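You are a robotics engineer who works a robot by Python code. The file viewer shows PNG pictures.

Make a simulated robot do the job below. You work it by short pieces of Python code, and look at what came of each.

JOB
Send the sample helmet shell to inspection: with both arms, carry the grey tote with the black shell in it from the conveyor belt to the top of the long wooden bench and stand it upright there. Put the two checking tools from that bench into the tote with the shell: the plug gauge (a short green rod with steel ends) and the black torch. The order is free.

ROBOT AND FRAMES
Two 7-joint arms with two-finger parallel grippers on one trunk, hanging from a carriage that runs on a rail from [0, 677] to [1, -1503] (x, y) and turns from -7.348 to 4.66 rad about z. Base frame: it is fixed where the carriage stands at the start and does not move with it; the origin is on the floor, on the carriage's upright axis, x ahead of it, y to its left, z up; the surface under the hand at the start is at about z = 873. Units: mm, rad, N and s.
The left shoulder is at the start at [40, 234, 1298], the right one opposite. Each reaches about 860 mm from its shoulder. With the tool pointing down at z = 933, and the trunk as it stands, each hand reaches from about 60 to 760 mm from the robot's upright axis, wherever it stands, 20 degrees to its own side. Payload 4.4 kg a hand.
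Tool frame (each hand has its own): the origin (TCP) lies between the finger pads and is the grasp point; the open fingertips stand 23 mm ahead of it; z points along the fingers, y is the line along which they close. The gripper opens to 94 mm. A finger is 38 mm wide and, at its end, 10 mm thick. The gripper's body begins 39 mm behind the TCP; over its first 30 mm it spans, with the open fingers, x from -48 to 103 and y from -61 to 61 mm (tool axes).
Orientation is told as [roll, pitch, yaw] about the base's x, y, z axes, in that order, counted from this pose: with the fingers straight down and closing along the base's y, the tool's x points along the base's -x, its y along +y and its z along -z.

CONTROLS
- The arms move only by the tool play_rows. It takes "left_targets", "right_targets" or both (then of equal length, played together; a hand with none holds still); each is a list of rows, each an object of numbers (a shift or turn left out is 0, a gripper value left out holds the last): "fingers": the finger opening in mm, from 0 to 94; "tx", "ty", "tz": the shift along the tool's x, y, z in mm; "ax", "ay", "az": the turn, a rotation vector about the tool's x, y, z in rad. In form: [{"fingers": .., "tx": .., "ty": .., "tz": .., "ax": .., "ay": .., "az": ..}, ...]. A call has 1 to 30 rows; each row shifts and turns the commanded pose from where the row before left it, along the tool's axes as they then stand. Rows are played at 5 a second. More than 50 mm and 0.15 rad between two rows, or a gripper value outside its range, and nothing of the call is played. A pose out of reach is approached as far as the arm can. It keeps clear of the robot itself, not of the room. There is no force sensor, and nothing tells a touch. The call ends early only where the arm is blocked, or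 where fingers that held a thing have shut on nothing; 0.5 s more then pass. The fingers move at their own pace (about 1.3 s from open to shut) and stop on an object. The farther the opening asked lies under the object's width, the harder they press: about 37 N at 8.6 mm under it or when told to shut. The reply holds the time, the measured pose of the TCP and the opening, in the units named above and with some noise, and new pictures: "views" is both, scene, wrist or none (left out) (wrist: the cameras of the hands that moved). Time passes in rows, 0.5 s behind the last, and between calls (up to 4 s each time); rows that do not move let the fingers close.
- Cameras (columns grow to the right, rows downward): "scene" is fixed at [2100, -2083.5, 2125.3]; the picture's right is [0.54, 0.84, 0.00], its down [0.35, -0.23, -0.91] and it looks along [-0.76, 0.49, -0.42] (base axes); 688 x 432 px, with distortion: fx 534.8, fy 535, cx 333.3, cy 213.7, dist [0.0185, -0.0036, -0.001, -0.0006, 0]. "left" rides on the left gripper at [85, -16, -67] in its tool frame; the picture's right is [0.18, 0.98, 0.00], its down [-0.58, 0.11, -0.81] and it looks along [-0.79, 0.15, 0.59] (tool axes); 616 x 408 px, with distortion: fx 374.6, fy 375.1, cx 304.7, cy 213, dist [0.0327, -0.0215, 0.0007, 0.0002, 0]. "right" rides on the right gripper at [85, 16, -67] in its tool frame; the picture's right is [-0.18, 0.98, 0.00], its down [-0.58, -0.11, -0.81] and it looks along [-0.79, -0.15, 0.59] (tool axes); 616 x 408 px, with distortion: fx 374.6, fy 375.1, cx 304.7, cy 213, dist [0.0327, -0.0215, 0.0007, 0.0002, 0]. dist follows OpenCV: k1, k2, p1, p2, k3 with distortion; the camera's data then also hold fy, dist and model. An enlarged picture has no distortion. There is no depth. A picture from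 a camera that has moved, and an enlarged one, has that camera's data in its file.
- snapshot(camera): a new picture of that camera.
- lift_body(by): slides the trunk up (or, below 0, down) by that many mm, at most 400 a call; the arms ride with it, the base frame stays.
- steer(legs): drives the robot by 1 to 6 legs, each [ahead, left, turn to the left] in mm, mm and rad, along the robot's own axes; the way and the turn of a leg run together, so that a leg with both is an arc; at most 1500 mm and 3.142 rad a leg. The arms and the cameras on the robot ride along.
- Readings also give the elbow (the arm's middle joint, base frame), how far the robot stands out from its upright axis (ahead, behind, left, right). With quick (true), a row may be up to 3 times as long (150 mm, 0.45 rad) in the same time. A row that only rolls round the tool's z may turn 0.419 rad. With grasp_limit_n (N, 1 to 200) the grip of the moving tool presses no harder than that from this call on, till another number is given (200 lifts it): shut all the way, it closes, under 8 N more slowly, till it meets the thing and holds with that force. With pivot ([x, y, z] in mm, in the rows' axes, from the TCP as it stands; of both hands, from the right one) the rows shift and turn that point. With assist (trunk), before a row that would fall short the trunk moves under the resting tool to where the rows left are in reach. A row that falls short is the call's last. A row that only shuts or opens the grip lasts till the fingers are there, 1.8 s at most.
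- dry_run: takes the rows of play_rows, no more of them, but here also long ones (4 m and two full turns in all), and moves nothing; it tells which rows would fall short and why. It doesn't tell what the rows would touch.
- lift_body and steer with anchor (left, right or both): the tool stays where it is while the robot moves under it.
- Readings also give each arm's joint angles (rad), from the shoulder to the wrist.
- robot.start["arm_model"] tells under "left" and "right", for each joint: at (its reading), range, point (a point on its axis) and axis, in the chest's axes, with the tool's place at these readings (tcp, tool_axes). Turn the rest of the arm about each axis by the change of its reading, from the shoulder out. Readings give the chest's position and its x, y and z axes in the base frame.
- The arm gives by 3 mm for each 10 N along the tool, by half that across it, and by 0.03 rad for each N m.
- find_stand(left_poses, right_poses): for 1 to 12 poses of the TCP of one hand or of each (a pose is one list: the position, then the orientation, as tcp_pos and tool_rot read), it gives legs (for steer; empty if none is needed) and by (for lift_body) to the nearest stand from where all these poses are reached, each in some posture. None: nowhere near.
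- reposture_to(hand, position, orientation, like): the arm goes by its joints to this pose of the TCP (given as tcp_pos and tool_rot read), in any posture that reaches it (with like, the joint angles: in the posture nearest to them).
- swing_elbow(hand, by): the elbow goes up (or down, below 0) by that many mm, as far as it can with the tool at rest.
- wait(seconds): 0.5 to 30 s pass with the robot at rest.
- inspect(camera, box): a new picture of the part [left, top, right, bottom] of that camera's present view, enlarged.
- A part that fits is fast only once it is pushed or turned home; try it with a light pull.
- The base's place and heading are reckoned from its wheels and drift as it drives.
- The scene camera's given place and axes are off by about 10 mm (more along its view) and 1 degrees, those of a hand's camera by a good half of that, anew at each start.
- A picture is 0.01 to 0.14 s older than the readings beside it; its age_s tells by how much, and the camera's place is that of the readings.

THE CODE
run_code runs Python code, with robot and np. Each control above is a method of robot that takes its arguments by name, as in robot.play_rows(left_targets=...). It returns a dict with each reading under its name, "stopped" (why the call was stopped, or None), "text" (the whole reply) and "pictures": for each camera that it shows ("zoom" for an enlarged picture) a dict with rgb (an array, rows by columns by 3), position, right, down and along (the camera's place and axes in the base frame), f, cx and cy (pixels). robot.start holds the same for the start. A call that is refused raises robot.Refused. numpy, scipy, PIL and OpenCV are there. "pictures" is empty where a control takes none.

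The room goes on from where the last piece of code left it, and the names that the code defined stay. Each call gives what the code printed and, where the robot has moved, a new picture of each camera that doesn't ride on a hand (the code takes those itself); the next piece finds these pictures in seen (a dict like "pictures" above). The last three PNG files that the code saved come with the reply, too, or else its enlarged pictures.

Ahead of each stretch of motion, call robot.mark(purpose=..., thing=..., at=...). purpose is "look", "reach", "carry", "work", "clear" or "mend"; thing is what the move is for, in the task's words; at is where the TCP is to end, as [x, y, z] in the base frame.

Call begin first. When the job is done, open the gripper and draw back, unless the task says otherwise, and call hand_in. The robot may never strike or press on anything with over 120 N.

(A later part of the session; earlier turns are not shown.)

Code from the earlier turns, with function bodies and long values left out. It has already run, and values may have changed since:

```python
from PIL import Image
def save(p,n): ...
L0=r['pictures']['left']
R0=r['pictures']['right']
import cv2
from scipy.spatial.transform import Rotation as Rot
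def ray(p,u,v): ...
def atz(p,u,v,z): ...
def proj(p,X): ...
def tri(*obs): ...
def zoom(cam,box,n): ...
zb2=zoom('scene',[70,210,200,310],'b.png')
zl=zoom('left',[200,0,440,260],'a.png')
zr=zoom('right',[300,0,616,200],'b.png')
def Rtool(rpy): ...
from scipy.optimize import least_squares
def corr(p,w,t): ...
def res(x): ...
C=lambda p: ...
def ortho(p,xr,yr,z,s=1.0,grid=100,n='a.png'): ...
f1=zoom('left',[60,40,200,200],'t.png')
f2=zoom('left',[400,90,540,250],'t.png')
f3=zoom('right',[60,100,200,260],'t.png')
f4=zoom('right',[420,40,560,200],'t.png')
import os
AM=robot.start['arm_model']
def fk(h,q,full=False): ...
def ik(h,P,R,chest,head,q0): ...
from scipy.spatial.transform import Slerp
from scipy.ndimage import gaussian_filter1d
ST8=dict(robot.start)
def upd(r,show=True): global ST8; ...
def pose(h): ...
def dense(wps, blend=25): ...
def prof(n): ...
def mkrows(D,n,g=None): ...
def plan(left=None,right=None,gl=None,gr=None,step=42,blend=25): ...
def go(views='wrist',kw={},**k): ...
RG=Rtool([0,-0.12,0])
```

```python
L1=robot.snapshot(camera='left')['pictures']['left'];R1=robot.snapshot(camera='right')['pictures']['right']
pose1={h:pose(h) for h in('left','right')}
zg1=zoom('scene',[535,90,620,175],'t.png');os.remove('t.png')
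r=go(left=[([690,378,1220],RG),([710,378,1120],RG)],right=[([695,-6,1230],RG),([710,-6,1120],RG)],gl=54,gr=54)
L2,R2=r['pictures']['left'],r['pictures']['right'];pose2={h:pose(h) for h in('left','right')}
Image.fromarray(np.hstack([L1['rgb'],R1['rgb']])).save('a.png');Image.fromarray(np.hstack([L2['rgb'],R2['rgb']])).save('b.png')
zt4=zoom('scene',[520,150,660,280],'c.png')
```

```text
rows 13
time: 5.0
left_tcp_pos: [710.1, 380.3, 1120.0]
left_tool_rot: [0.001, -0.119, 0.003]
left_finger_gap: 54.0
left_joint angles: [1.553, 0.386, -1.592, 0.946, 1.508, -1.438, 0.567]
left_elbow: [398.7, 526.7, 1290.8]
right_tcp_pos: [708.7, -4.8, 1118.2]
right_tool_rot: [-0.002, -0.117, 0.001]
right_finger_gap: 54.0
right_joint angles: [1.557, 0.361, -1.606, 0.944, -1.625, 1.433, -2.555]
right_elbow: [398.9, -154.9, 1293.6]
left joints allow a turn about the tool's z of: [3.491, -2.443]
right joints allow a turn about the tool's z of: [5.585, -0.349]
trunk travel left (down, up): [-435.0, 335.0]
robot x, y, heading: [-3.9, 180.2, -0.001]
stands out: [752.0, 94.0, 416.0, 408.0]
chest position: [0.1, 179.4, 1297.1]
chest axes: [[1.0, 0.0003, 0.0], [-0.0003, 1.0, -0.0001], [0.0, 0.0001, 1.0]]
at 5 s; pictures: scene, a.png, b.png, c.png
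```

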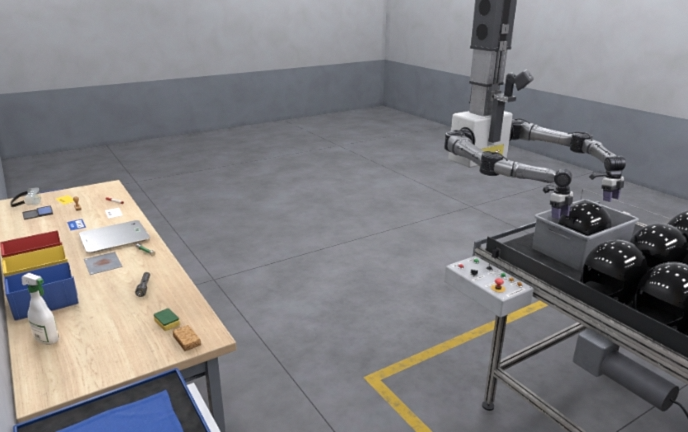

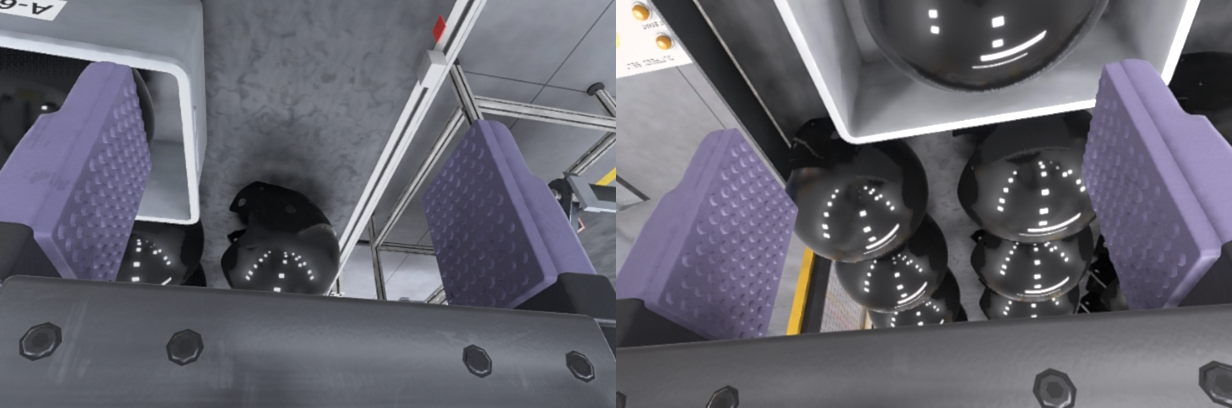

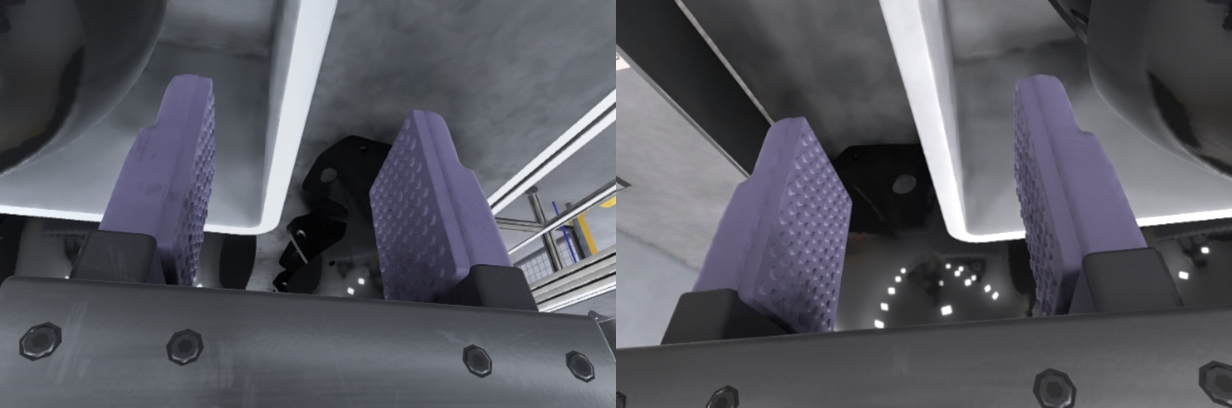

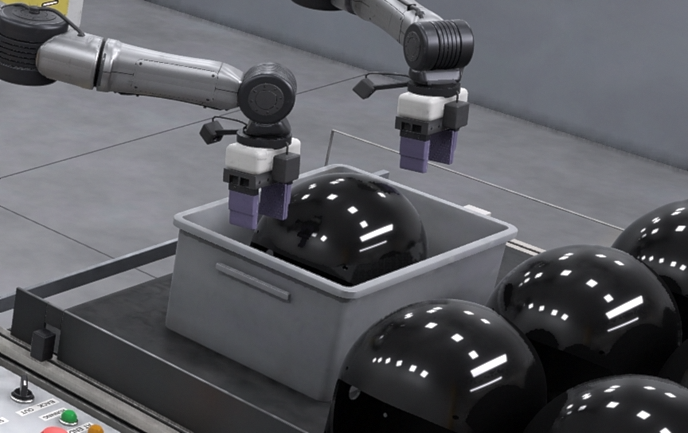

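```python
def corh(p,x):
    # x: rotation (3) and shift (3) in the camera's own axes
    B=np.stack([p['right'],p['down'],p['along']],1)
    return corr(p,B@x[:3],B@x[3:6])
EO=[('l',zl,'xi-',[(100,116),(300,149)]),('l',zl,'y+',[(345,185),(295,340)]),('l',zl,'yi+',[(331,175),(281,340)]),('l',zl,'x+',[(50,352),(250,368)]),
('l',L1,'xi-',[(150,70)]),('l',L1,'yi+',[(180,100),(189,205)]),('l',L1,'x+',[(150,221),(185,223)]),
('l',L2,'y+',[(335,5),(281,215)]),('l',L2,'yi+',[(301,5),(264,215)]),('l',L2,'x+',[(10,213),(90,221),(230,233)]),
('r',zr,'y-',[(96,10),(117,215)]),('r',zr,'yi-',[(123,10),(136,210)]),('r',zr,'x+',[(200,234),(340,212),(550,181)]),
('r',R1,'y-',[(160,3),(222,130)]),('r',R1,'x+',[(264,140),(464,110)]),('r',R1,'y+',[(583,5),(556,75)]),
('r',R2,'y-',[(264,3),(330,228)]),('r',R2,'x+',[(384,240),(584,218)])]
FO=[('left',f1,1,-1,(308,67)),('left',f1,-1,-1,(362,322)),('left',f2,1,1,(325,76)),('left',f2,-1,1,(185,280)),('right',f3,1,-1,(284,73)),('right',f3,-1,-1,(437,278)),('right',f4,1,1,(303,66)),('right',f4,-1,1,(247,325))]
def res2(x):
    r=[];cx,cy,yaw,zt_,Lh,Wh,rw=x[12:19];fx,fy,fz=x[19:22]
    Rz=Rot.from_euler('z',yaw).as_matrix()
    for c,p,e,pts in EO:
        q=corh(p,x[:6] if c=='l' else x[6:12])
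        for u,v in pts:
            X=atz(q,u,v,zt_);d=np.linalg.norm(X-q['position']);Xl=Rz.T@(X-[cx,cy,zt_])
            k=0 if e[0]=='x' else 1;val=((Wh,Lh)[k]-(rw if 'i' in e else 0))*(1 if e[-1]=='+' else -1)
            r.append((Xl[k]-val)/(0.7+d*0.003))
    for h,p,sx,sy,uv in FO:
        P=np.array(robot.start[h+'_tcp_pos']);R=Rtool(robot.start[h+'_tool_rot'])
        P=np.array(p['position'])-R@np.array([85,-16 if h=='left' else 16,-67])
        q=corh(p,x[:6] if h=='left' else x[6:12])
        r+=list((proj(q,P+R@np.array([sx*fx,sy*fy,fz]))[0]-uv)/4)
    for o in (0,6): r+=list(x[o:o+3]/0.01)+list(x[o+3:o+6]/5)
    r+=[(fx-18.5)/.7,(fy-48)/1,(fz-22.5)/.7]
    return r
x0=np.r_[np.zeros(12),720,186,0,1056,200,150,12,18.5,48,22.5]
s=least_squares(res2,x0,x_scale=np.r_[[.01]*3,[5]*3,[.01]*3,[5]*3,5,5,.01,[5]*7]);print(s.x[:6],s.x[6:12],s.x[12:]);print(np.round(s.fun,1))
HC={'left':s.x[:6],'right':s.x[6:12]}
for h in('left','right'):
    P,R=pose(h);print(h,proj(C(zt4),[P+R@np.array([x,-37,23]) for x in (19,-19)]))
```

```text
[ 0.006  0.007  0.005 -0.535  1.487  3.589] [ 0.001 -0.009  0.009  0.902 -1.907  9.66 ] [ 724.762  188.004    0.005 1052.063  201.009  152.083   12.636   18.572
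   48.719   22.354]
[-0.7  0.3 -0.2  0.5 -0.4 -0.2  2.  -0.   0.4  0.1 -0.5 -0.4 -1.9 -0.9
 -0.2  0.3  0.7 -0.   0.7 -0.   0.5  0.2  0.8 -0.   0.   0.   0.6 -0.1
 -0.7 -0.7  0.9  0.7  0.3  0.1 -0.8  0.1 -1.2  0.1  0.5 -0.6  0.4 -0.1
  0.3  0.4 -1.1  0.  -0.3  0.4 -1.3 -0.1 -0.4 -0.1  1.6  0.6  0.7  0.5
 -0.1  0.3  0.7  0.1 -0.9  0.9  0.2 -0.4  1.9  0.1  0.7 -0.2]
left [[401.415 167.543]
 [425.455 173.009]]
right [[230.233 223.556]
 [253.831 230.203]]
at 5 s; pictures: none, as the robot has not moved
```

```python
robot.mark(purpose='reach',thing='grey tote',at=[722,382,1040])
T=plan(left=[([722,382,1040],RG)],right=[([724,-6,1040],RG)],step=28)
for k in T: T[k].append({'fingers':0})
print(robot.dry_run(**T)['text'])
r=upd(robot.play_rows(**T,views='wrist'))
def both(r,n='a.png'):
    Image.fromarray(np.hstack([r['pictures'][h]['rgb'] for h in('left','right') if h in r['pictures']])).save(n)
both(r);L3,R3=r['pictures']['left'],r['pictures']['right']
zt5=zoom('scene',[520,160,660,280],'c.png')
```

```text
every row is in reach
time: 7.8
left_tcp_pos: [722.8, 382.5, 1040.5]
left_tool_rot: [-0.01, -0.118, 0.0]
left_finger_gap: 13.0
left_joint angles: [1.428, 0.311, -1.578, 0.773, 1.464, -1.328, 0.475]
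left_elbow: [401.7, 500.1, 1250.7]
right_tcp_pos: [726.2, -5.3, 1041.3]
right_tool_rot: [0.009, -0.127, 0.0]
right_finger_gap: 13.2
right_joint angles: [1.443, 0.281, -1.616, 0.754, -1.648, 1.309, -2.651]
right_elbow: [404.1, -128.3, 1251.4]
left joints allow a turn about the tool's z of: [3.491, -2.443]
right joints allow a turn about the tool's z of: [5.585, -0.349]
trunk travel left (down, up): [-435.0, 335.0]
robot x, y, heading: [-3.9, 180.2, -0.001]
stands out: [768.0, 94.0, 387.0, 377.0]
chest position: [0.2, 179.4, 1297.1]
chest axes: [[1.0, 0.0003, 0.0001], [-0.0003, 1.0, -0.0001], [-0.0001, 0.0001, 1.0]]
at 8 s; pictures: scene, a.png, c.png
```

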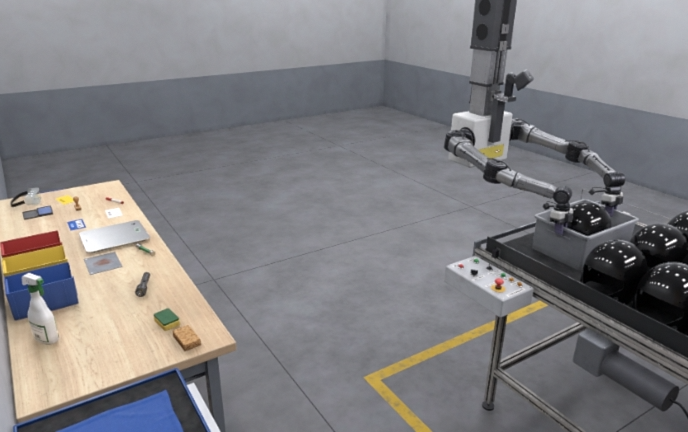

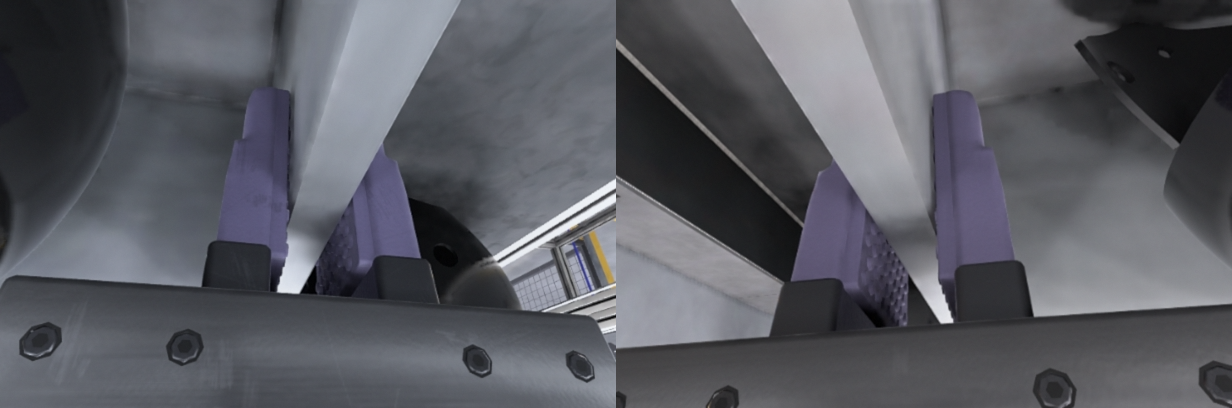

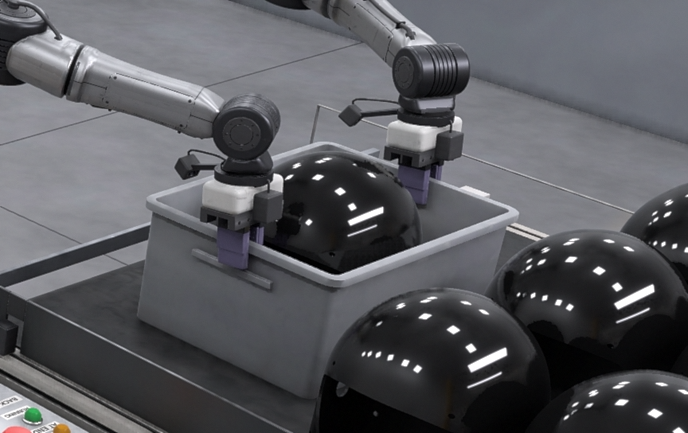

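```python
def tote_pose():
    (Pl,Rl),(Pr,Rr)=pose('left'),pose('right');d=Pl-Pr
    return (Pl+Pr)/2,np.arctan2(-d[0],d[1])
HW=194.0
def plan2(wps,step=36,blend=30,yaw0=None):
    # wps: list of (shift xyz from now, turn from now); rigid move of both hands
    Pc,_=tote_pose()
    if yaw0 is None: yaw0=(ST8['left_tool_rot'][2]+ST8['right_tool_rot'][2])/2
    Rz=lambda a:Rot.from_euler('z',a).as_matrix()
    D=dense([(Pc,Rz(0))]+[(Pc+np.array(d),Rz(a)) for d,a in wps],blend);n=2
    while np.diff(prof(n)).max()*D[2][-1]>step:n+=1
    _,P,R=mkrows(D,n);T={}
    for h in('left','right'):
        off=pose(h)[0]-Pc;R0_=Rot.from_matrix(Rz(yaw0)@RG);rows=[]
        Ph=P+R.apply(off);Rh=R*R0_
        for i in range(n):
            t=Rh[i].inv().apply(Ph[i+1]-Ph[i]);a=(Rh[i].inv()*Rh[i+1]).as_rotvec()
            rows.append(dict(zip(('tx','ty','tz','ax','ay','az'),map(float,np.r_[t,a]))))
        T[h+'_targets']=rows
    return T
robot.mark(purpose='carry',thing='grey tote',at=[520,-1940,1068])
T=plan2([([0,0,60],0),([-20,0,150],0)],step=28)
print(robot.dry_run(**T)['text'])
r=upd(robot.play_rows(**T,views='wrist'));both(r)
zt6=zoom('scene',[510,130,670,290],'c.png')
```

```text
every row is in reach
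time: 10.0
left_tcp_pos: [699.8, 380.3, 1188.3]
left_tool_rot: [-0.012, -0.114, 0.004]
left_finger_gap: 13.0
left_joint angles: [1.648, 0.41, -1.56, 0.99, 1.552, -1.539, 0.583]
left_elbow: [393.4, 532.4, 1327.2]
right_tcp_pos: [703.8, -5.8, 1191.3]
right_tool_rot: [0.008, -0.124, 0.002]
right_finger_gap: 13.2
right_joint angles: [1.656, 0.377, -1.571, 0.969, -1.588, 1.534, -2.55]
right_elbow: [401.1, -164.2, 1328.7]
left joints allow a turn about the tool's z of: [3.491, -2.443]
right joints allow a turn about the tool's z of: [5.411, -0.349]
trunk travel left (down, up): [-435.0, 335.0]
robot x, y, heading: [-3.9, 180.2, -0.001]
stands out: [746.0, 94.0, 425.0, 412.0]
chest position: [-2.3, 179.7, 1297.5]
chest axes: [[1.0, 0.0002, -0.0014], [-0.0002, 1.0, -0.0001], [0.0014, 0.0001, 1.0]]
at 10 s; pictures: scene, a.png, c.png
```

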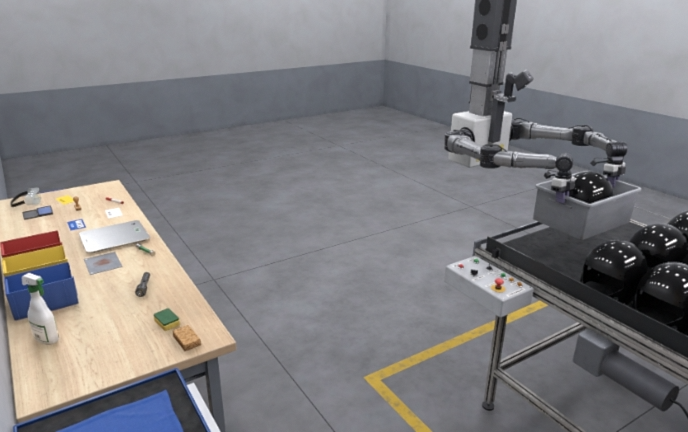

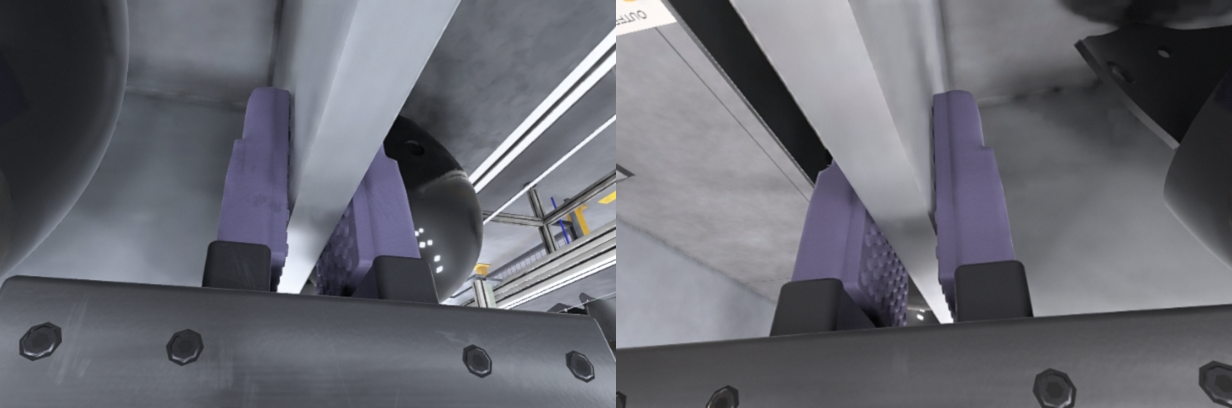

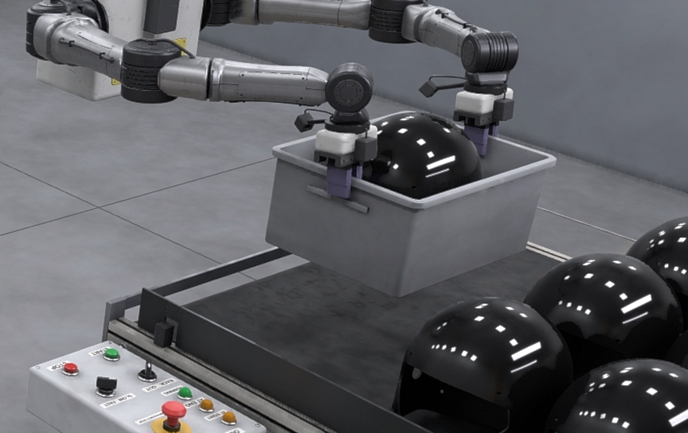

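```python
Rz=lambda a:Rot.from_euler('z',a).as_matrix()
def Rrod(ang,th):
    u=np.array([np.cos(ang),np.sin(ang),0]);k=np.array([0,0,1.])
    z=np.sin(th)*u-np.cos(th)*k;x=np.cos(th)*u+np.sin(th)*k
    return np.stack([x,np.cross(z,x),z],1)
def follow(h,wps,chest,head,q,n=6):
    out=[]
    for (P0,R0_),(P1,R1_) in zip(wps[:-1],wps[1:]):
        sl=Slerp([0,1],Rot.from_matrix([R0_,R1_]));em=0
        for t in np.linspace(0,1,n):
            q,e,el=ik(h,np.array(P0)*(1-t)+np.array(P1)*t,sl(t).as_matrix(),chest,head,q);em=max(em,e)
        out.append((q.round(2).tolist(),round(float(em),1),el.round().tolist()))
    return out
d=np.deg2rad
for y,hd in ((-1350,-1.57),(-1380,-1.57),(-1380,-1.4)):
    ch=np.array([0,y,1298]);print('stand',y,hd)
    w=[([126,-1940,1068],Rz(-1.57)@RG),([126,-1940,1180],Rz(-1.57)@RG),([-110,-1712,932],Rrod(d(-23),d(55))),([100,-1850,1230],Rrod(d(-90),0)),([165,-1860,1030],Rrod(d(-90),0))]
    for o in follow('right',w,ch,hd,np.array(ST8['right_joint angles'])):print(' R',o)
    w=[([514,-1940,1068],Rz(-1.57)@RG),([514,-1940,1180],Rz(-1.57)@RG),([-290,-1645,932],Rrod(d(198),d(55))),([100,-1850,1230],Rrod(d(180),0)),([165,-2000,1030],Rrod(d(90),0))]
    for o in follow('left',w,ch,hd,np.array(ST8['left_joint angles'])):print(' L',o)
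```

```text
stand -1350 -1.57
 R ([1.64, -0.12, -1.56, 1.02, -1.62, 1.56, -2.0], 0.0, [-157.0, -1757.0, 1325.0])
 R ([0.42, 0.92, -1.13, 2.17, -2.33, 0.53, -0.08], 0.0, [-515.0, -1503.0, 1075.0])
 R ([1.43, -0.05, -1.1, 1.4, -1.81, 2.01, 1.37], 0.0, [-186.0, -1761.0, 1261.0])
 R ([1.2, -0.19, -1.33, 1.13, -2.04, 1.67, 1.25], 0.0, [-134.0, -1730.0, 1172.0])
 L ([1.65, 1.07, -1.57, 1.27, 1.56, -1.53, 0.2], 0.0, [548.0, -1596.0, 1314.0])
 L ([0.18, -0.23, -1.1, 1.62, 0.19, -0.95, 3.0], 0.0, [124.0, -1468.0, 948.0])
 L ([1.41, 0.46, -1.08, 1.79, 1.51, -2.01, 2.85], 2.5, [375.0, -1736.0, 1256.0])
 L ([1.28, 0.4, -1.34, 1.14, 1.28, -1.56, 0.71], 0.0, [354.0, -1733.0, 1204.0])
stand -1380 -1.57
 R ([1.64, -0.08, -1.55, 1.17, -1.63, 1.58, -1.89], 0.0, [-173.0, -1790.0, 1325.0])
 R ([0.33, 0.94, -1.1, 2.24, -2.44, 0.54, -0.02], 0.0, [-520.0, -1513.0, 1072.0])
 R ([1.43, -0.03, -1.13, 1.52, -1.75, 2.01, 1.48], 0.0, [-193.0, -1792.0, 1259.0])
 R ([1.19, -0.15, -1.37, 1.26, -2.01, 1.68, 1.35], 0.0, [-146.0, -1762.0, 1168.0])
 L ([1.65, 1.16, -1.57, 1.41, 1.56, -1.54, 0.25], 0.0, [565.0, -1599.0, 1313.0])
 L ([0.1, -0.23, -1.12, 1.67, 0.12, -0.97, 3.0], 0.0, [123.0, -1470.0, 943.0])
 L ([1.4, 0.48, -1.08, 1.9, 1.56, -2.01, 2.95], 21.1, [384.0, -1762.0, 1255.0])
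 L ([1.26, 0.47, -1.35, 1.31, 1.29, -1.58, 0.8], 0.0, [379.0, -1752.0, 1199.0])
stand -1380 -1.4
 R ([1.64, 0.16, -1.54, 1.38, -1.63, 1.6, -1.75], 0.0, [-188.0, -1832.0, 1323.0])
 R ([0.1, 1.08, -0.95, 2.32, -2.7, 0.46, 0.24], 0.0, [-531.0, -1550.0, 1101.0])
 R ([1.43, 0.17, -1.12, 1.68, -1.68, 2.01, 1.61], 0.0, [-198.0, -1832.0, 1258.0])
 R ([1.19, 0.06, -1.36, 1.44, -1.98, 1.7, 1.48], 0.0, [-156.0, -1803.0, 1163.0])
 L ([1.64, 0.87, -1.56, 1.23, 1.57, -1.53, 0.19], 0.0, [544.0, -1596.0, 1316.0])
 L ([0.17, -0.27, -1.27, 1.59, 0.21, -0.94, 3.0], 0.0, [124.0, -1468.0, 951.0])
 L ([1.42, 0.27, -1.11, 1.75, 1.49, -2.01, 2.83], 0.0, [372.0, -1728.0, 1257.0])
 L ([1.31, 0.21, -1.39, 1.08, 1.28, -1.56, 0.68], 0.0, [345.0, -1728.0, 1206.0])
at 10 s; pictures: none, as the robot has not moved
```

```python
print(robot.find_stand(left_poses=[[514,-1940,1068,0,-0.12,-1.57]],right_poses=[[126,-1940,1068,0,-0.12,-1.57]])['text'])
print(robot.find_stand(left_poses=[[200,-2140,1068,0,-0.12,-1.57]],right_poses=[[-200,-2140,1068,0,-0.12,-1.57]])['text'])
print('guide top',[atz(C(zt6),143,288,z).round() for z in (930,950,970)],'base',atz(C(zt6),140,325,873).round())
```

```text
legs: None
by: None
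legs: None
by: None
guide top [array([ 455., -182.,  930.]), array([ 483., -214.,  950.]), array([ 511., -246.,  970.])] base [ 483. -209.  873.]
at 10 s; pictures: scene
```

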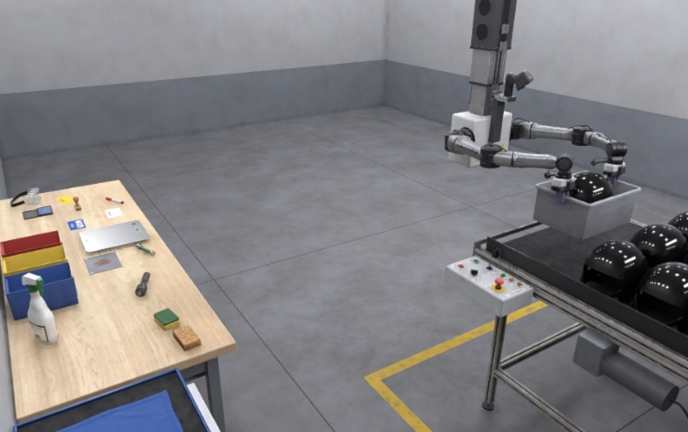

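```python
robot.mark(purpose='carry',thing='grey tote',at=[514,-1940,1068])
upd(robot.lift_body(by=100),False)
T=plan2([([-215,170,0],-0.171)],step=34)
t=robot.dry_run(**T)['text'];print(t)
if 'every row' in t:
    r=upd(robot.play_rows(**T,views='wrist'));both(r)
```

```text
every row is in reach
time: 14.4
left_tcp_pos: [519.1, 548.4, 1286.3]
left_tool_rot: [-0.015, -0.115, -0.169]
left_finger_gap: 13.1
left_joint angles: [1.67, 1.114, -1.557, 1.798, 1.592, -1.555, 0.518]
left_elbow: [231.8, 734.7, 1417.8]
right_tcp_pos: [457.6, 167.4, 1293.1]
right_tool_rot: [0.0, -0.121, -0.168]
right_finger_gap: 13.1
right_joint angles: [1.702, 0.351, -1.559, 1.892, -1.557, 1.602, -1.433]
right_elbow: [400.7, -154.3, 1444.8]
left joints allow a turn about the tool's z of: [3.491, -2.443]
right joints allow a turn about the tool's z of: [4.363, -1.571]
trunk travel left (down, up): [-535.0, 235.0]
robot x, y, heading: [-3.9, 180.2, -0.001]
stands out: [564.0, 94.0, 627.0, 391.0]
chest position: [-0.8, 179.6, 1397.6]
chest axes: [[1.0, 0.0002, -0.001], [-0.0002, 1.0, -0.0005], [0.001, 0.0005, 1.0]]
at 14 s; pictures: scene, a.png
```

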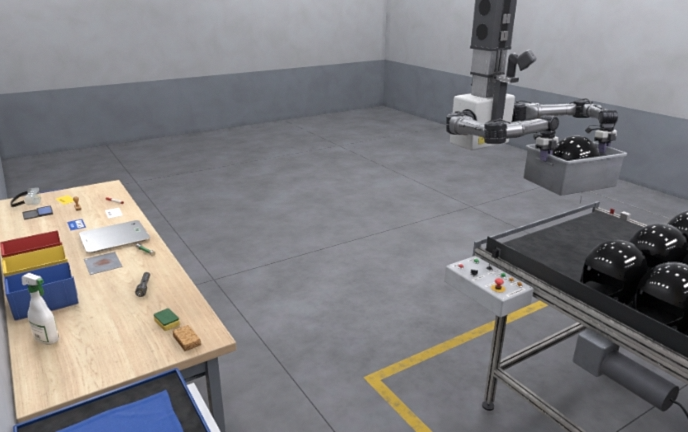

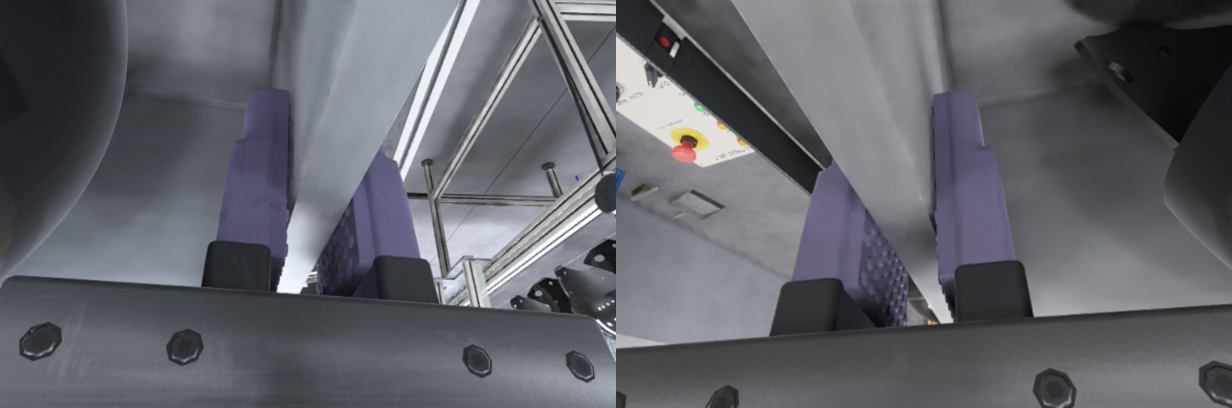

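```python
def arc(dy,dth):
    h=ST8['robot x, y, heading'][2];v=Rz(-h-dth/2)@np.array([0,dy,0])/np.sinc(dth/2/np.pi)
    return [float(v[0]),float(v[1]),float(dth)]
print(arc(-1370,-1.4))
r=upd(robot.steer(legs=[arc(-1370,-1.4)]))
def snaps(n='a.png'):
    a=robot.snapshot(camera='left')['pictures']['left'];b=robot.snapshot(camera='right')['pictures']['right']
    Image.fromarray(np.hstack([a['rgb'],b['rgb']])).save(n);return a,b
L4,R4=snaps();pose4={h:pose(h) for h in('left','right')}
```

```text
[960.1380852272886, -1137.6053478869078, -1.4]
time: 21.6
left_tcp_pos: [435.4, -1630.2, 1286.4]
left_tool_rot: [-0.02, -0.115, -1.604]
left_finger_gap: 13.0
left_joint angles: [1.669, 1.114, -1.553, 1.794, 1.593, -1.552, 0.515]
left_elbow: [585.4, -1322.2, 1415.5]
right_tcp_pos: [47.7, -1619.1, 1292.5]
right_tool_rot: [0.0, -0.122, -1.604]
right_finger_gap: 13.1
right_joint angles: [1.702, 0.349, -1.559, 1.892, -1.557, 1.604, -1.431]
right_elbow: [-273.3, -1605.9, 1446.7]
trunk travel left (down, up): [-534.0, 236.0]
robot x, y, heading: [0.3, -1165.6, -1.437]
stands out: [565.0, 94.0, 627.0, 390.0]
chest position: [0.3, -1163.9, 1397.1]
chest axes: [[0.1334, -0.9911, -0.0014], [0.9911, 0.1334, -0.0005], [0.0007, -0.0013, 1.0]]
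cut short: leg 1
at 22 s; pictures: scene, a.png
```

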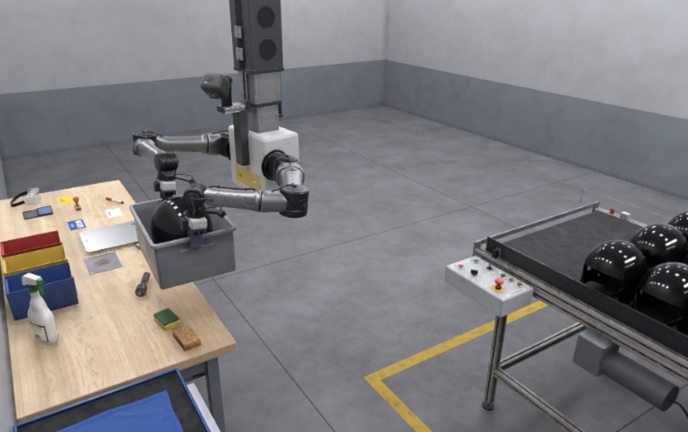

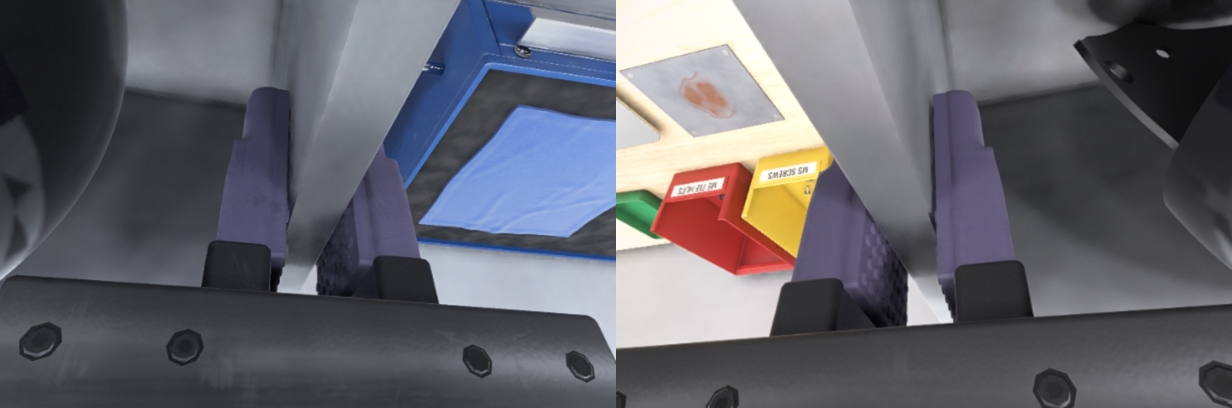

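```python
zp=zoom('right',[0,20,200,160],'a.png')
zq=zoom('scene',[120,185,250,295],'b.png')
zpl=zoom('scene',[75,235,165,300],'c.png')
```

```text
at 22 s; pictures: a.png, b.png, c.png
```

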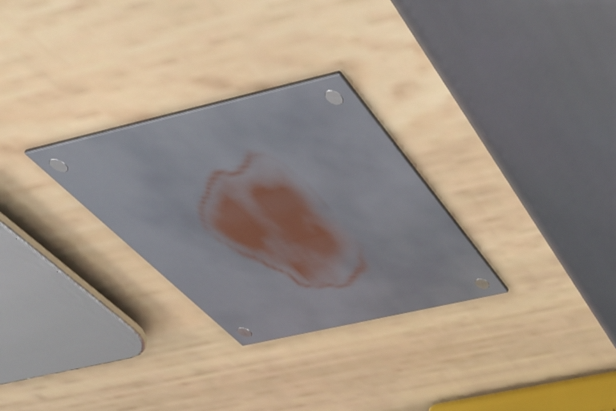

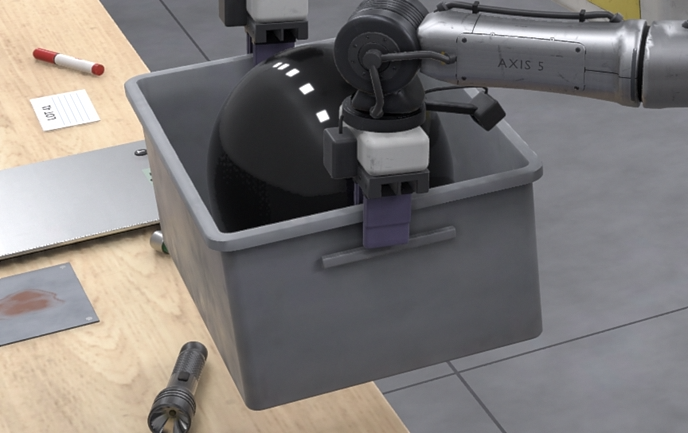

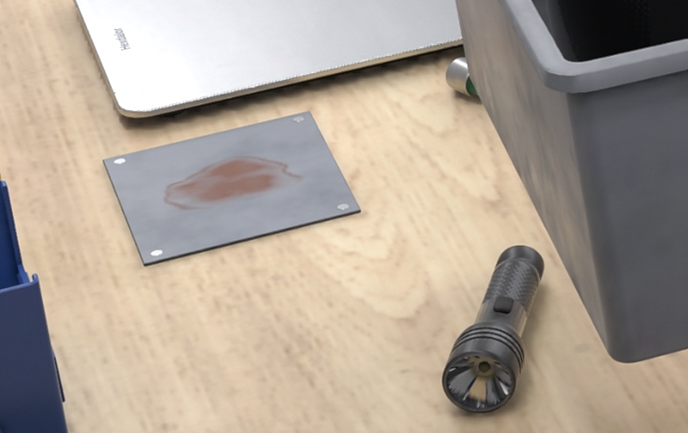

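```python
H=lambda p,h='right':corh(p,HC[h])
# rivets: (+x,+y),( -x,+y),(-x,-y),(+x,-y)
rv_s=[(343,207),(299,120),(120,161),(156,253)];rv_h=[(334,97),(58,165),(245,331),(482,283)]
for a,b in zip(rv_s,rv_h):print(tri((C(zpl),*a),(H(zp),*b)),tri((C(zpl),*a),(zp,*b)))
P,R=pose('left');print(proj(C(zq),[P+R@np.array([x,16.5,23]) for x in (19,-19)]))
Pc,yw=tote_pose();print(Pc,yw)
for sx,sy in((1,1),(-1,1),(1,-1)):print(proj(C(zq),Pc+Rz(yw)@np.array([sx*151,sy*200.5,12+(-3*sy)])))
```

```text
(array([ -253.7, -1802.3,   899.9]), [np.float64(2.2), np.float64(2.2)]) (array([ -256.1, -1802.8,   899.7]), [np.float64(3.4), np.float64(3.4)])
(array([ -405.6, -1802.4,   899.5]), [np.float64(2.7), np.float64(2.7)]) (array([ -408.2, -1803.3,   900.5]), [np.float64(5.0), np.float64(5.0)])
(array([ -403.2, -1922.9,   901.6]), [np.float64(2.8), np.float64(2.8)]) (array([ -402.5, -1924. ,   904.3]), [np.float64(5.1), np.float64(5.1)])
(array([ -252.9, -1923.3,   901.2]), [np.float64(2.8), np.float64(2.8)]) (array([ -252.3, -1924. ,   902.8]), [np.float64(4.1), np.float64(4.1)])
[[410.871 240.642]
 [367.956 246.022]]
[  241.55 -1624.65  1289.45] -1.5994188921929013
[[208.658 242.046]]
[[549.166 165.685]]
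[[116.6    75.427]]
at 22 s; pictures: none, as the robot has not moved
```

```python
zsp=zoom('scene',[135,295,225,360],'a.png')
zbo=zoom('scene',[0,265,100,350],'b.png')
```

```text
at 22 s; pictures: a.png, b.png
```

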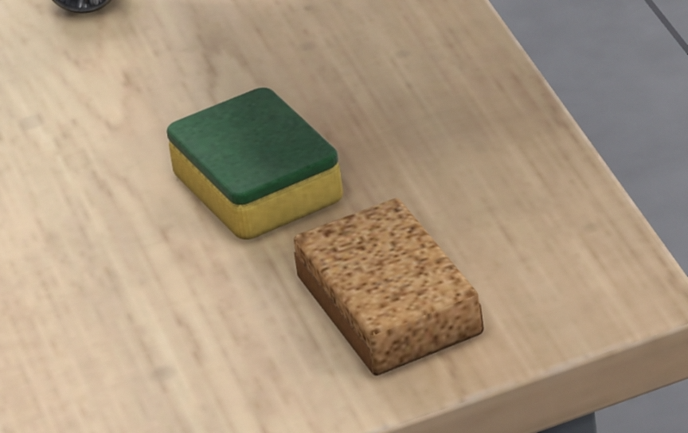

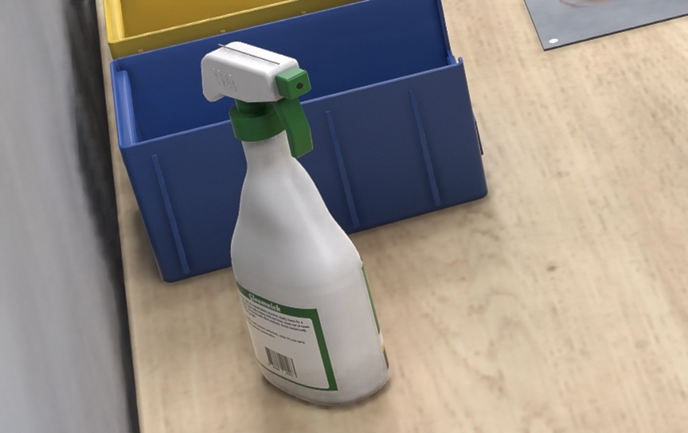

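```python
ZB=899
def atx(p,u,v,x):
    o,d_=ray(p,u,v);return o+d_*(x-o[0])/d_[0]
print('sponge',[atz(C(zsp),u,v,ZB).round() for u,v in [(173,172),(243,240),(342,198),(297,275),(375,375),(483,332)]])
print('bench edge',[atz(C(zsp),u,v,ZB).round() for u,v in [(400,430),(680,322),(492,0),(686,287)]])
print('bottle base',[atz(C(zbo),u,v,ZB).round() for u,v in [(262,375),(290,397),(335,405),(370,398),(390,380)]])
print('bottle side',[atx(C(zbo),u,v,190).round() for u,v in [(389,375),(361,258),(313,150),(311,85)]])
print('tote base near side',[atx(C(zq),u,v,241+182).round() for u,v in [(244,408),(542,335),(221,255),(534,185)]])
```

```text
sponge [array([  265., -1779.,   899.]), array([  352., -1762.,   899.]), array([  342., -1702.,   899.]), array([  400., -1745.,   899.]), array([  508., -1735.,   899.]), array([  503., -1674.,   899.])]
bench edge [array([  559., -1737.,   899.]), array([  551., -1579.,   899.]), array([  184., -1560.,   899.]), array([  523., -1565.,   899.])]
bottle base [array([  147., -2182.,   899.]), array([  186., -2167.,   899.]), array([  213., -2140.,   899.]), array([  217., -2118.,   899.]), array([  202., -2104.,   899.])]
bottle side [array([  190., -2104.,   896.]), array([  190., -2103.,   996.]), array([  190., -2115.,  1090.]), array([  190., -2106.,  1139.])]
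tote base near side [array([  423., -1771.,  1124.]), array([  423., -1492.,  1115.]), array([  423., -1770.,  1277.]), array([  423., -1487.,  1271.])]
at 22 s; pictures: none, as the robot has not moved
```

```python
robot.mark(purpose='carry',thing='grey tote',at=[524,-1943,1066])
r=upd(robot.steer(legs=[arc(-215,0)]))
Pc,yw=tote_pose();print(Pc,yw)
L5,R5=snaps();zp5=zoom('right',[0,0,200,140],'t.png');os.remove('t.png')
T=plan2([(np.array([320,-1905,1215])-Pc,0),(np.array([330,-1922,1125])-Pc,0)],step=28)
print(robot.dry_run(**T)['text'])
zq2=zoom('scene',[20,190,240,370],'b.png')
P,R=pose('left');print(proj(C(zq2),[P+R@np.array([x,16.5,23]) for x in (19,-19)]))
```

```text
time: 23.6
left_tcp_pos: [436.1, -1847.2, 1286.6]
left_tool_rot: [-0.025, -0.115, -1.607]
left_finger_gap: 13.0
left_joint angles: [1.667, 1.112, -1.552, 1.791, 1.599, -1.552, 0.511]
left_elbow: [582.8, -1534.0, 1415.0]
right_tcp_pos: [49.4, -1834.1, 1293.1]
right_tool_rot: [0.0, -0.12, -1.606]
right_finger_gap: 13.1
right_joint angles: [1.702, 0.349, -1.559, 1.892, -1.555, 1.604, -1.429]
right_elbow: [-274.4, -1815.5, 1444.6]
trunk travel left (down, up): [-534.0, 236.0]
robot x, y, heading: [1.1, -1376.5, -1.435]
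stands out: [566.0, 94.0, 627.0, 390.0]
chest position: [0.7, -1377.4, 1396.7]
chest axes: [[0.1332, -0.9911, -0.0008], [0.9911, 0.1332, -0.0003], [0.0004, -0.0007, 1.0]]
[  242.75 -1840.65  1289.85] -1.6046597667180624
every row is in reach
[[360.943 173.501]
 [331.43  177.369]]
at 24 s; pictures: scene, a.png, b.png
```

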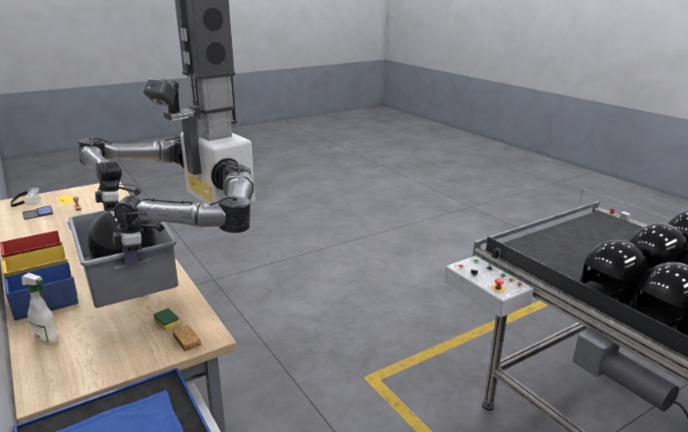

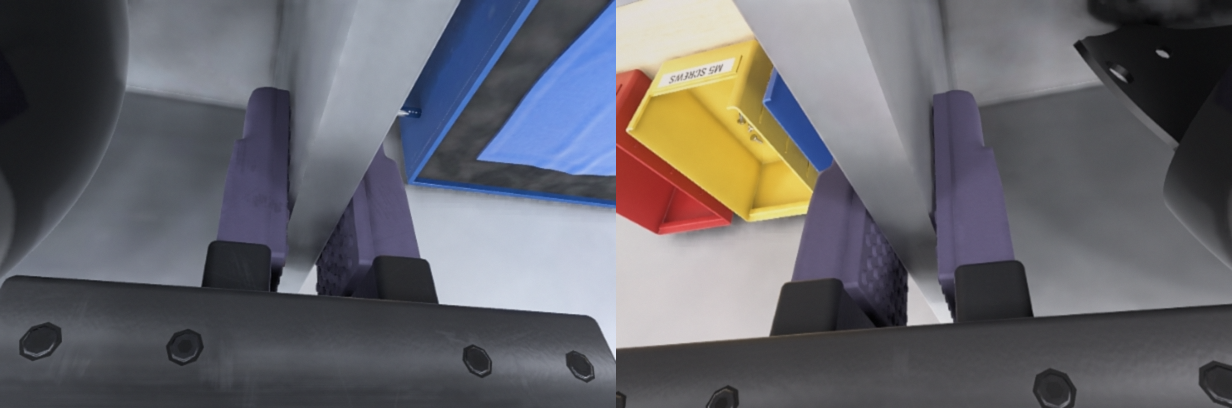

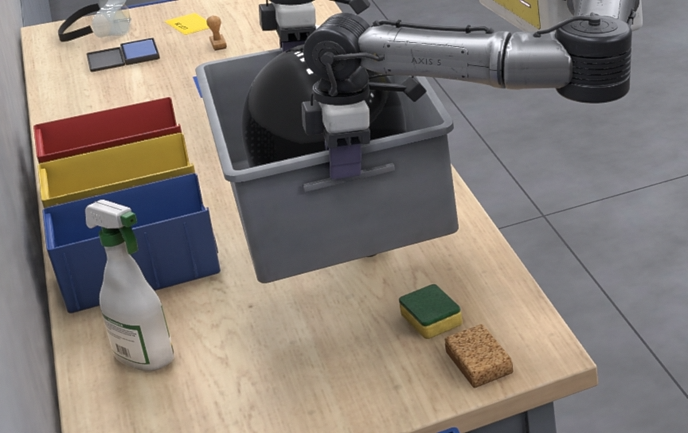

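```python
r=upd(robot.play_rows(**T,views='wrist'));both(r)
zq3=zoom('scene',[10,240,220,410],'b.png')
Pc,yw=tote_pose();print(Pc,yw)
def overlay(p,polys,n):
    im=np.asarray(p['rgb']).astype('uint8').copy()
    for pts,col in polys:
        uv=proj(p,np.array(pts));cv2.polylines(im,[np.round(uv*16).astype('int32')],True,col,1,cv2.LINE_AA,4)
    Image.fromarray(im).save(n)
def rect(c,yaw,a,b,z): return [np.r_[(np.array([c[0],c[1],0])+Rz(yaw)@np.array([sx*a,sy*b,0]))[:2],z] for sx,sy in((1,1),(-1,1),(-1,-1),(1,-1))]
overlay(C(zq3),[(rect(Pc,yw,140,189,Pc[2]-168),(255,0,0)),(rect(Pc,yw,151,200,Pc[2]+12),(255,0,0)),(rect([330,-1938],yw,140,189,ZB),(0,160,0))],'c.png')
```

```text
time: 26.3
left_tcp_pos: [521.6, -1927.3, 1119.8]
left_tool_rot: [-0.027, -0.111, -1.604]
left_finger_gap: 12.9
left_joint angles: [1.395, 0.934, -1.62, 1.234, 1.545, -1.241, 0.136]
left_elbow: [552.8, -1586.9, 1350.0]
right_tcp_pos: [136.9, -1915.6, 1125.3]
right_tool_rot: [-0.002, -0.116, -1.603]
right_finger_gap: 13.1
right_joint angles: [1.452, 0.079, -1.717, 1.347, -1.773, 1.382, -1.667]
right_elbow: [-176.9, -1820.8, 1345.1]
left joints allow a turn about the tool's z of: [3.142, -2.793]
right joints allow a turn about the tool's z of: [5.061, -1.222]
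trunk travel left (down, up): [-534.0, 236.0]
robot x, y, heading: [0.2, -1379.4, -1.444]
stands out: [657.0, 94.0, 584.0, 304.0]
chest position: [0.6, -1377.7, 1396.5]
chest axes: [[0.1333, -0.9911, -0.0011], [0.9911, 0.1333, -0.0004], [0.0005, -0.0011, 1.0]]
[  329.25 -1921.45  1122.55] -1.6012002639411669
at 26 s; pictures: scene, a.png, b.png, c.png
```

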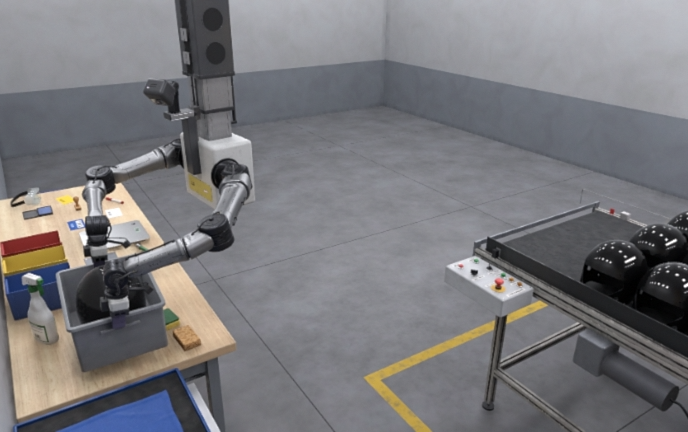

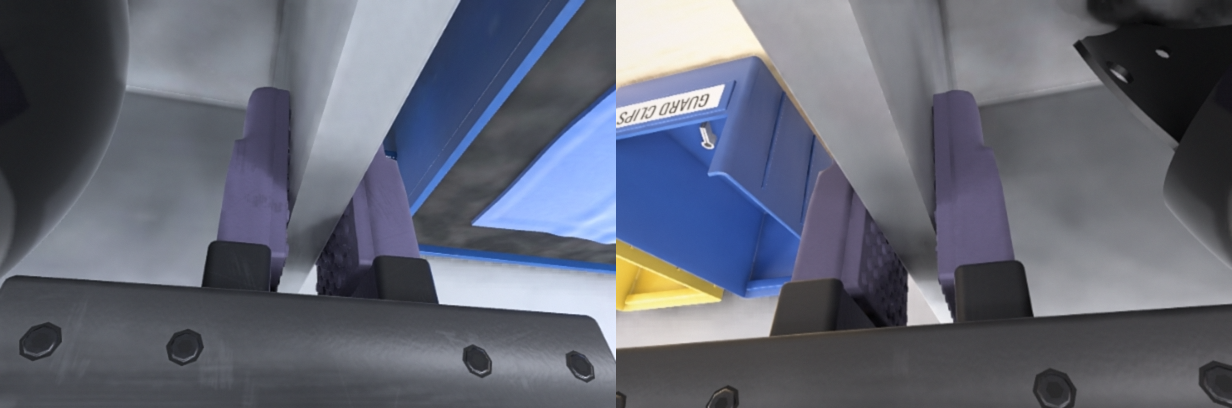

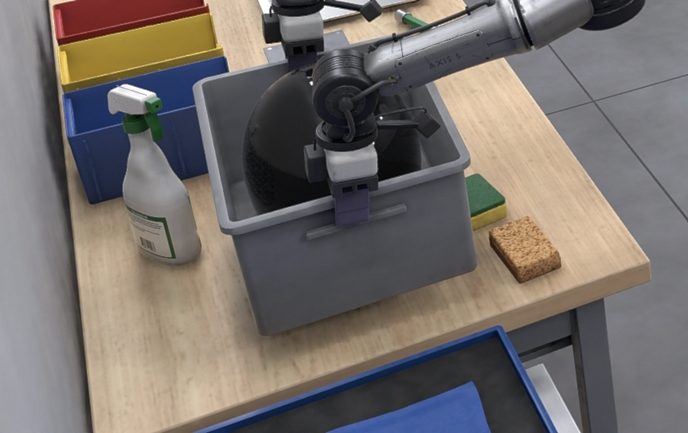

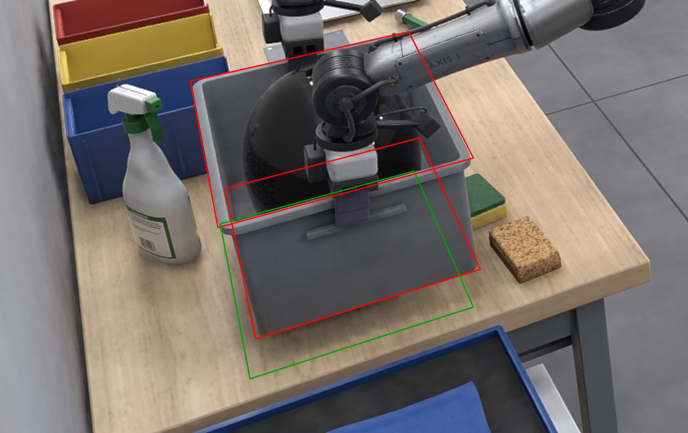

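```python
T=plan2([([0,-18,-22],0),([0,-18,-58.5],0)],step=14,blend=6)
n=len(T['left_targets'])
for a,b in zip(T['left_targets'],T['right_targets']): a['tz']-=2.0/n; b['tz']+=2.0/n
r=upd(robot.play_rows(**T,views='wrist'));both(r)
zq4=zoom('scene',[10,240,220,410],'b.png')
```

```text
time: 28.0
left_tcp_pos: [521.0, -1945.5, 1066.6]
left_tool_rot: [-0.016, -0.115, -1.6]
left_finger_gap: 12.9
left_joint angles: [1.304, 0.841, -1.609, 1.082, 1.525, -1.159, 0.086]
left_elbow: [529.4, -1616.7, 1324.5]
right_tcp_pos: [134.7, -1936.0, 1068.4]
right_tool_rot: [0.01, -0.125, -1.602]
right_finger_gap: 13.1
right_joint angles: [1.365, 0.047, -1.756, 1.211, -1.826, 1.283, -1.744]
right_elbow: [-165.0, -1809.3, 1311.9]
left joints allow a turn about the tool's z of: [2.967, -2.793]
right joints allow a turn about the tool's z of: [5.236, -1.222]
trunk travel left (down, up): [-534.0, 236.0]
robot x, y, heading: [0.2, -1379.3, -1.444]
stands out: [674.0, 94.0, 560.0, 299.0]
chest position: [1.2, -1379.6, 1395.9]
chest axes: [[0.1333, -0.9911, -0.0004], [0.9911, 0.1333, -0.0001], [0.0002, -0.0004, 1.0]]
at 28 s; pictures: scene, a.png, b.png
```

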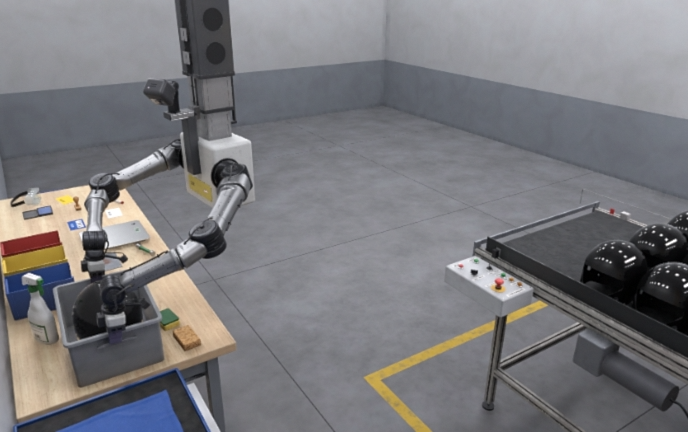

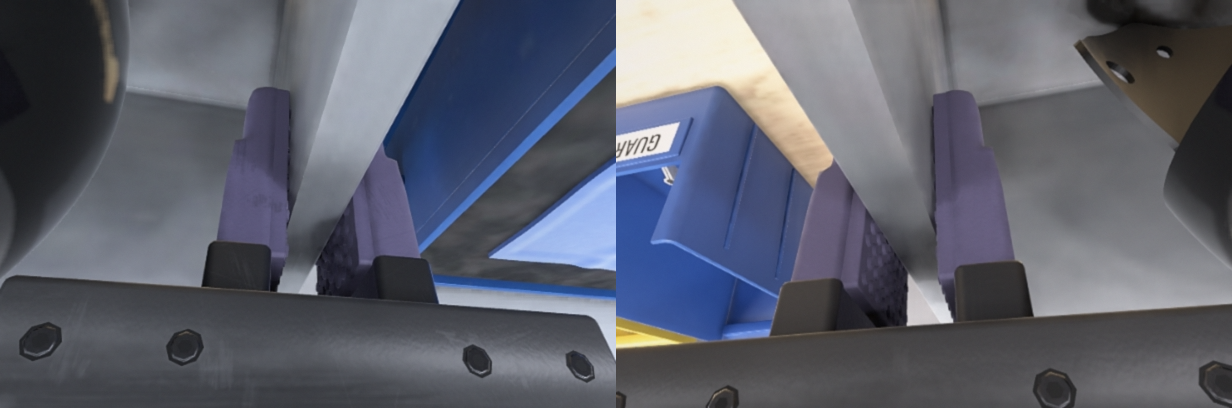

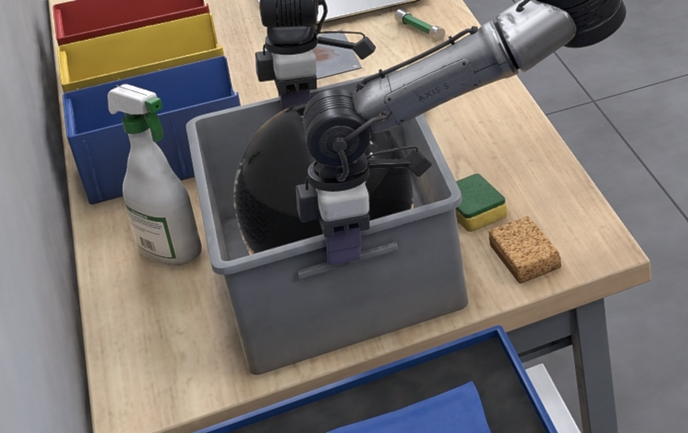

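```python
TC,TY=tote_pose();print(TC,TY)
zga=zoom('scene',[122,232,172,264],'a.png')
for nm,p,uv,z in [('torch head face',zpl,(479,382),ZB+22),('torch tail',zpl,(521,264),ZB+15),('g1',zb2,(419,187),ZB+15),('g2',zb2,(355,156),ZB+15)]:
    X=atz(C(p),*uv,z);print(nm,X.round(1),'mm/px',np.dot(X-C(p)['position'],C(p)['along'])/p['f'])
a=ortho(C(zpl),(-180,100),(-1830,-1670),ZB+17,3,20,'b.png')
a=ortho(C(zga),(-500,-220),(-1740,-1580),ZB+15,3,20,'c.png')
```

```text
[  327.85 -1940.75  1067.5 ] -1.5953836567362083
torch head face [   65.  -1780.6   921. ] mm/px 0.6207857923414926
torch tail [  -81.1 -1720.3   914. ] mm/px 0.6615645557743147
g1 [ -271.1 -1646.8   914. ] mm/px 1.0978203726670193
g2 [ -384.1 -1689.2   914. ] mm/px 1.1271463971885753
at 28 s; pictures: a.png, b.png, c.png
```

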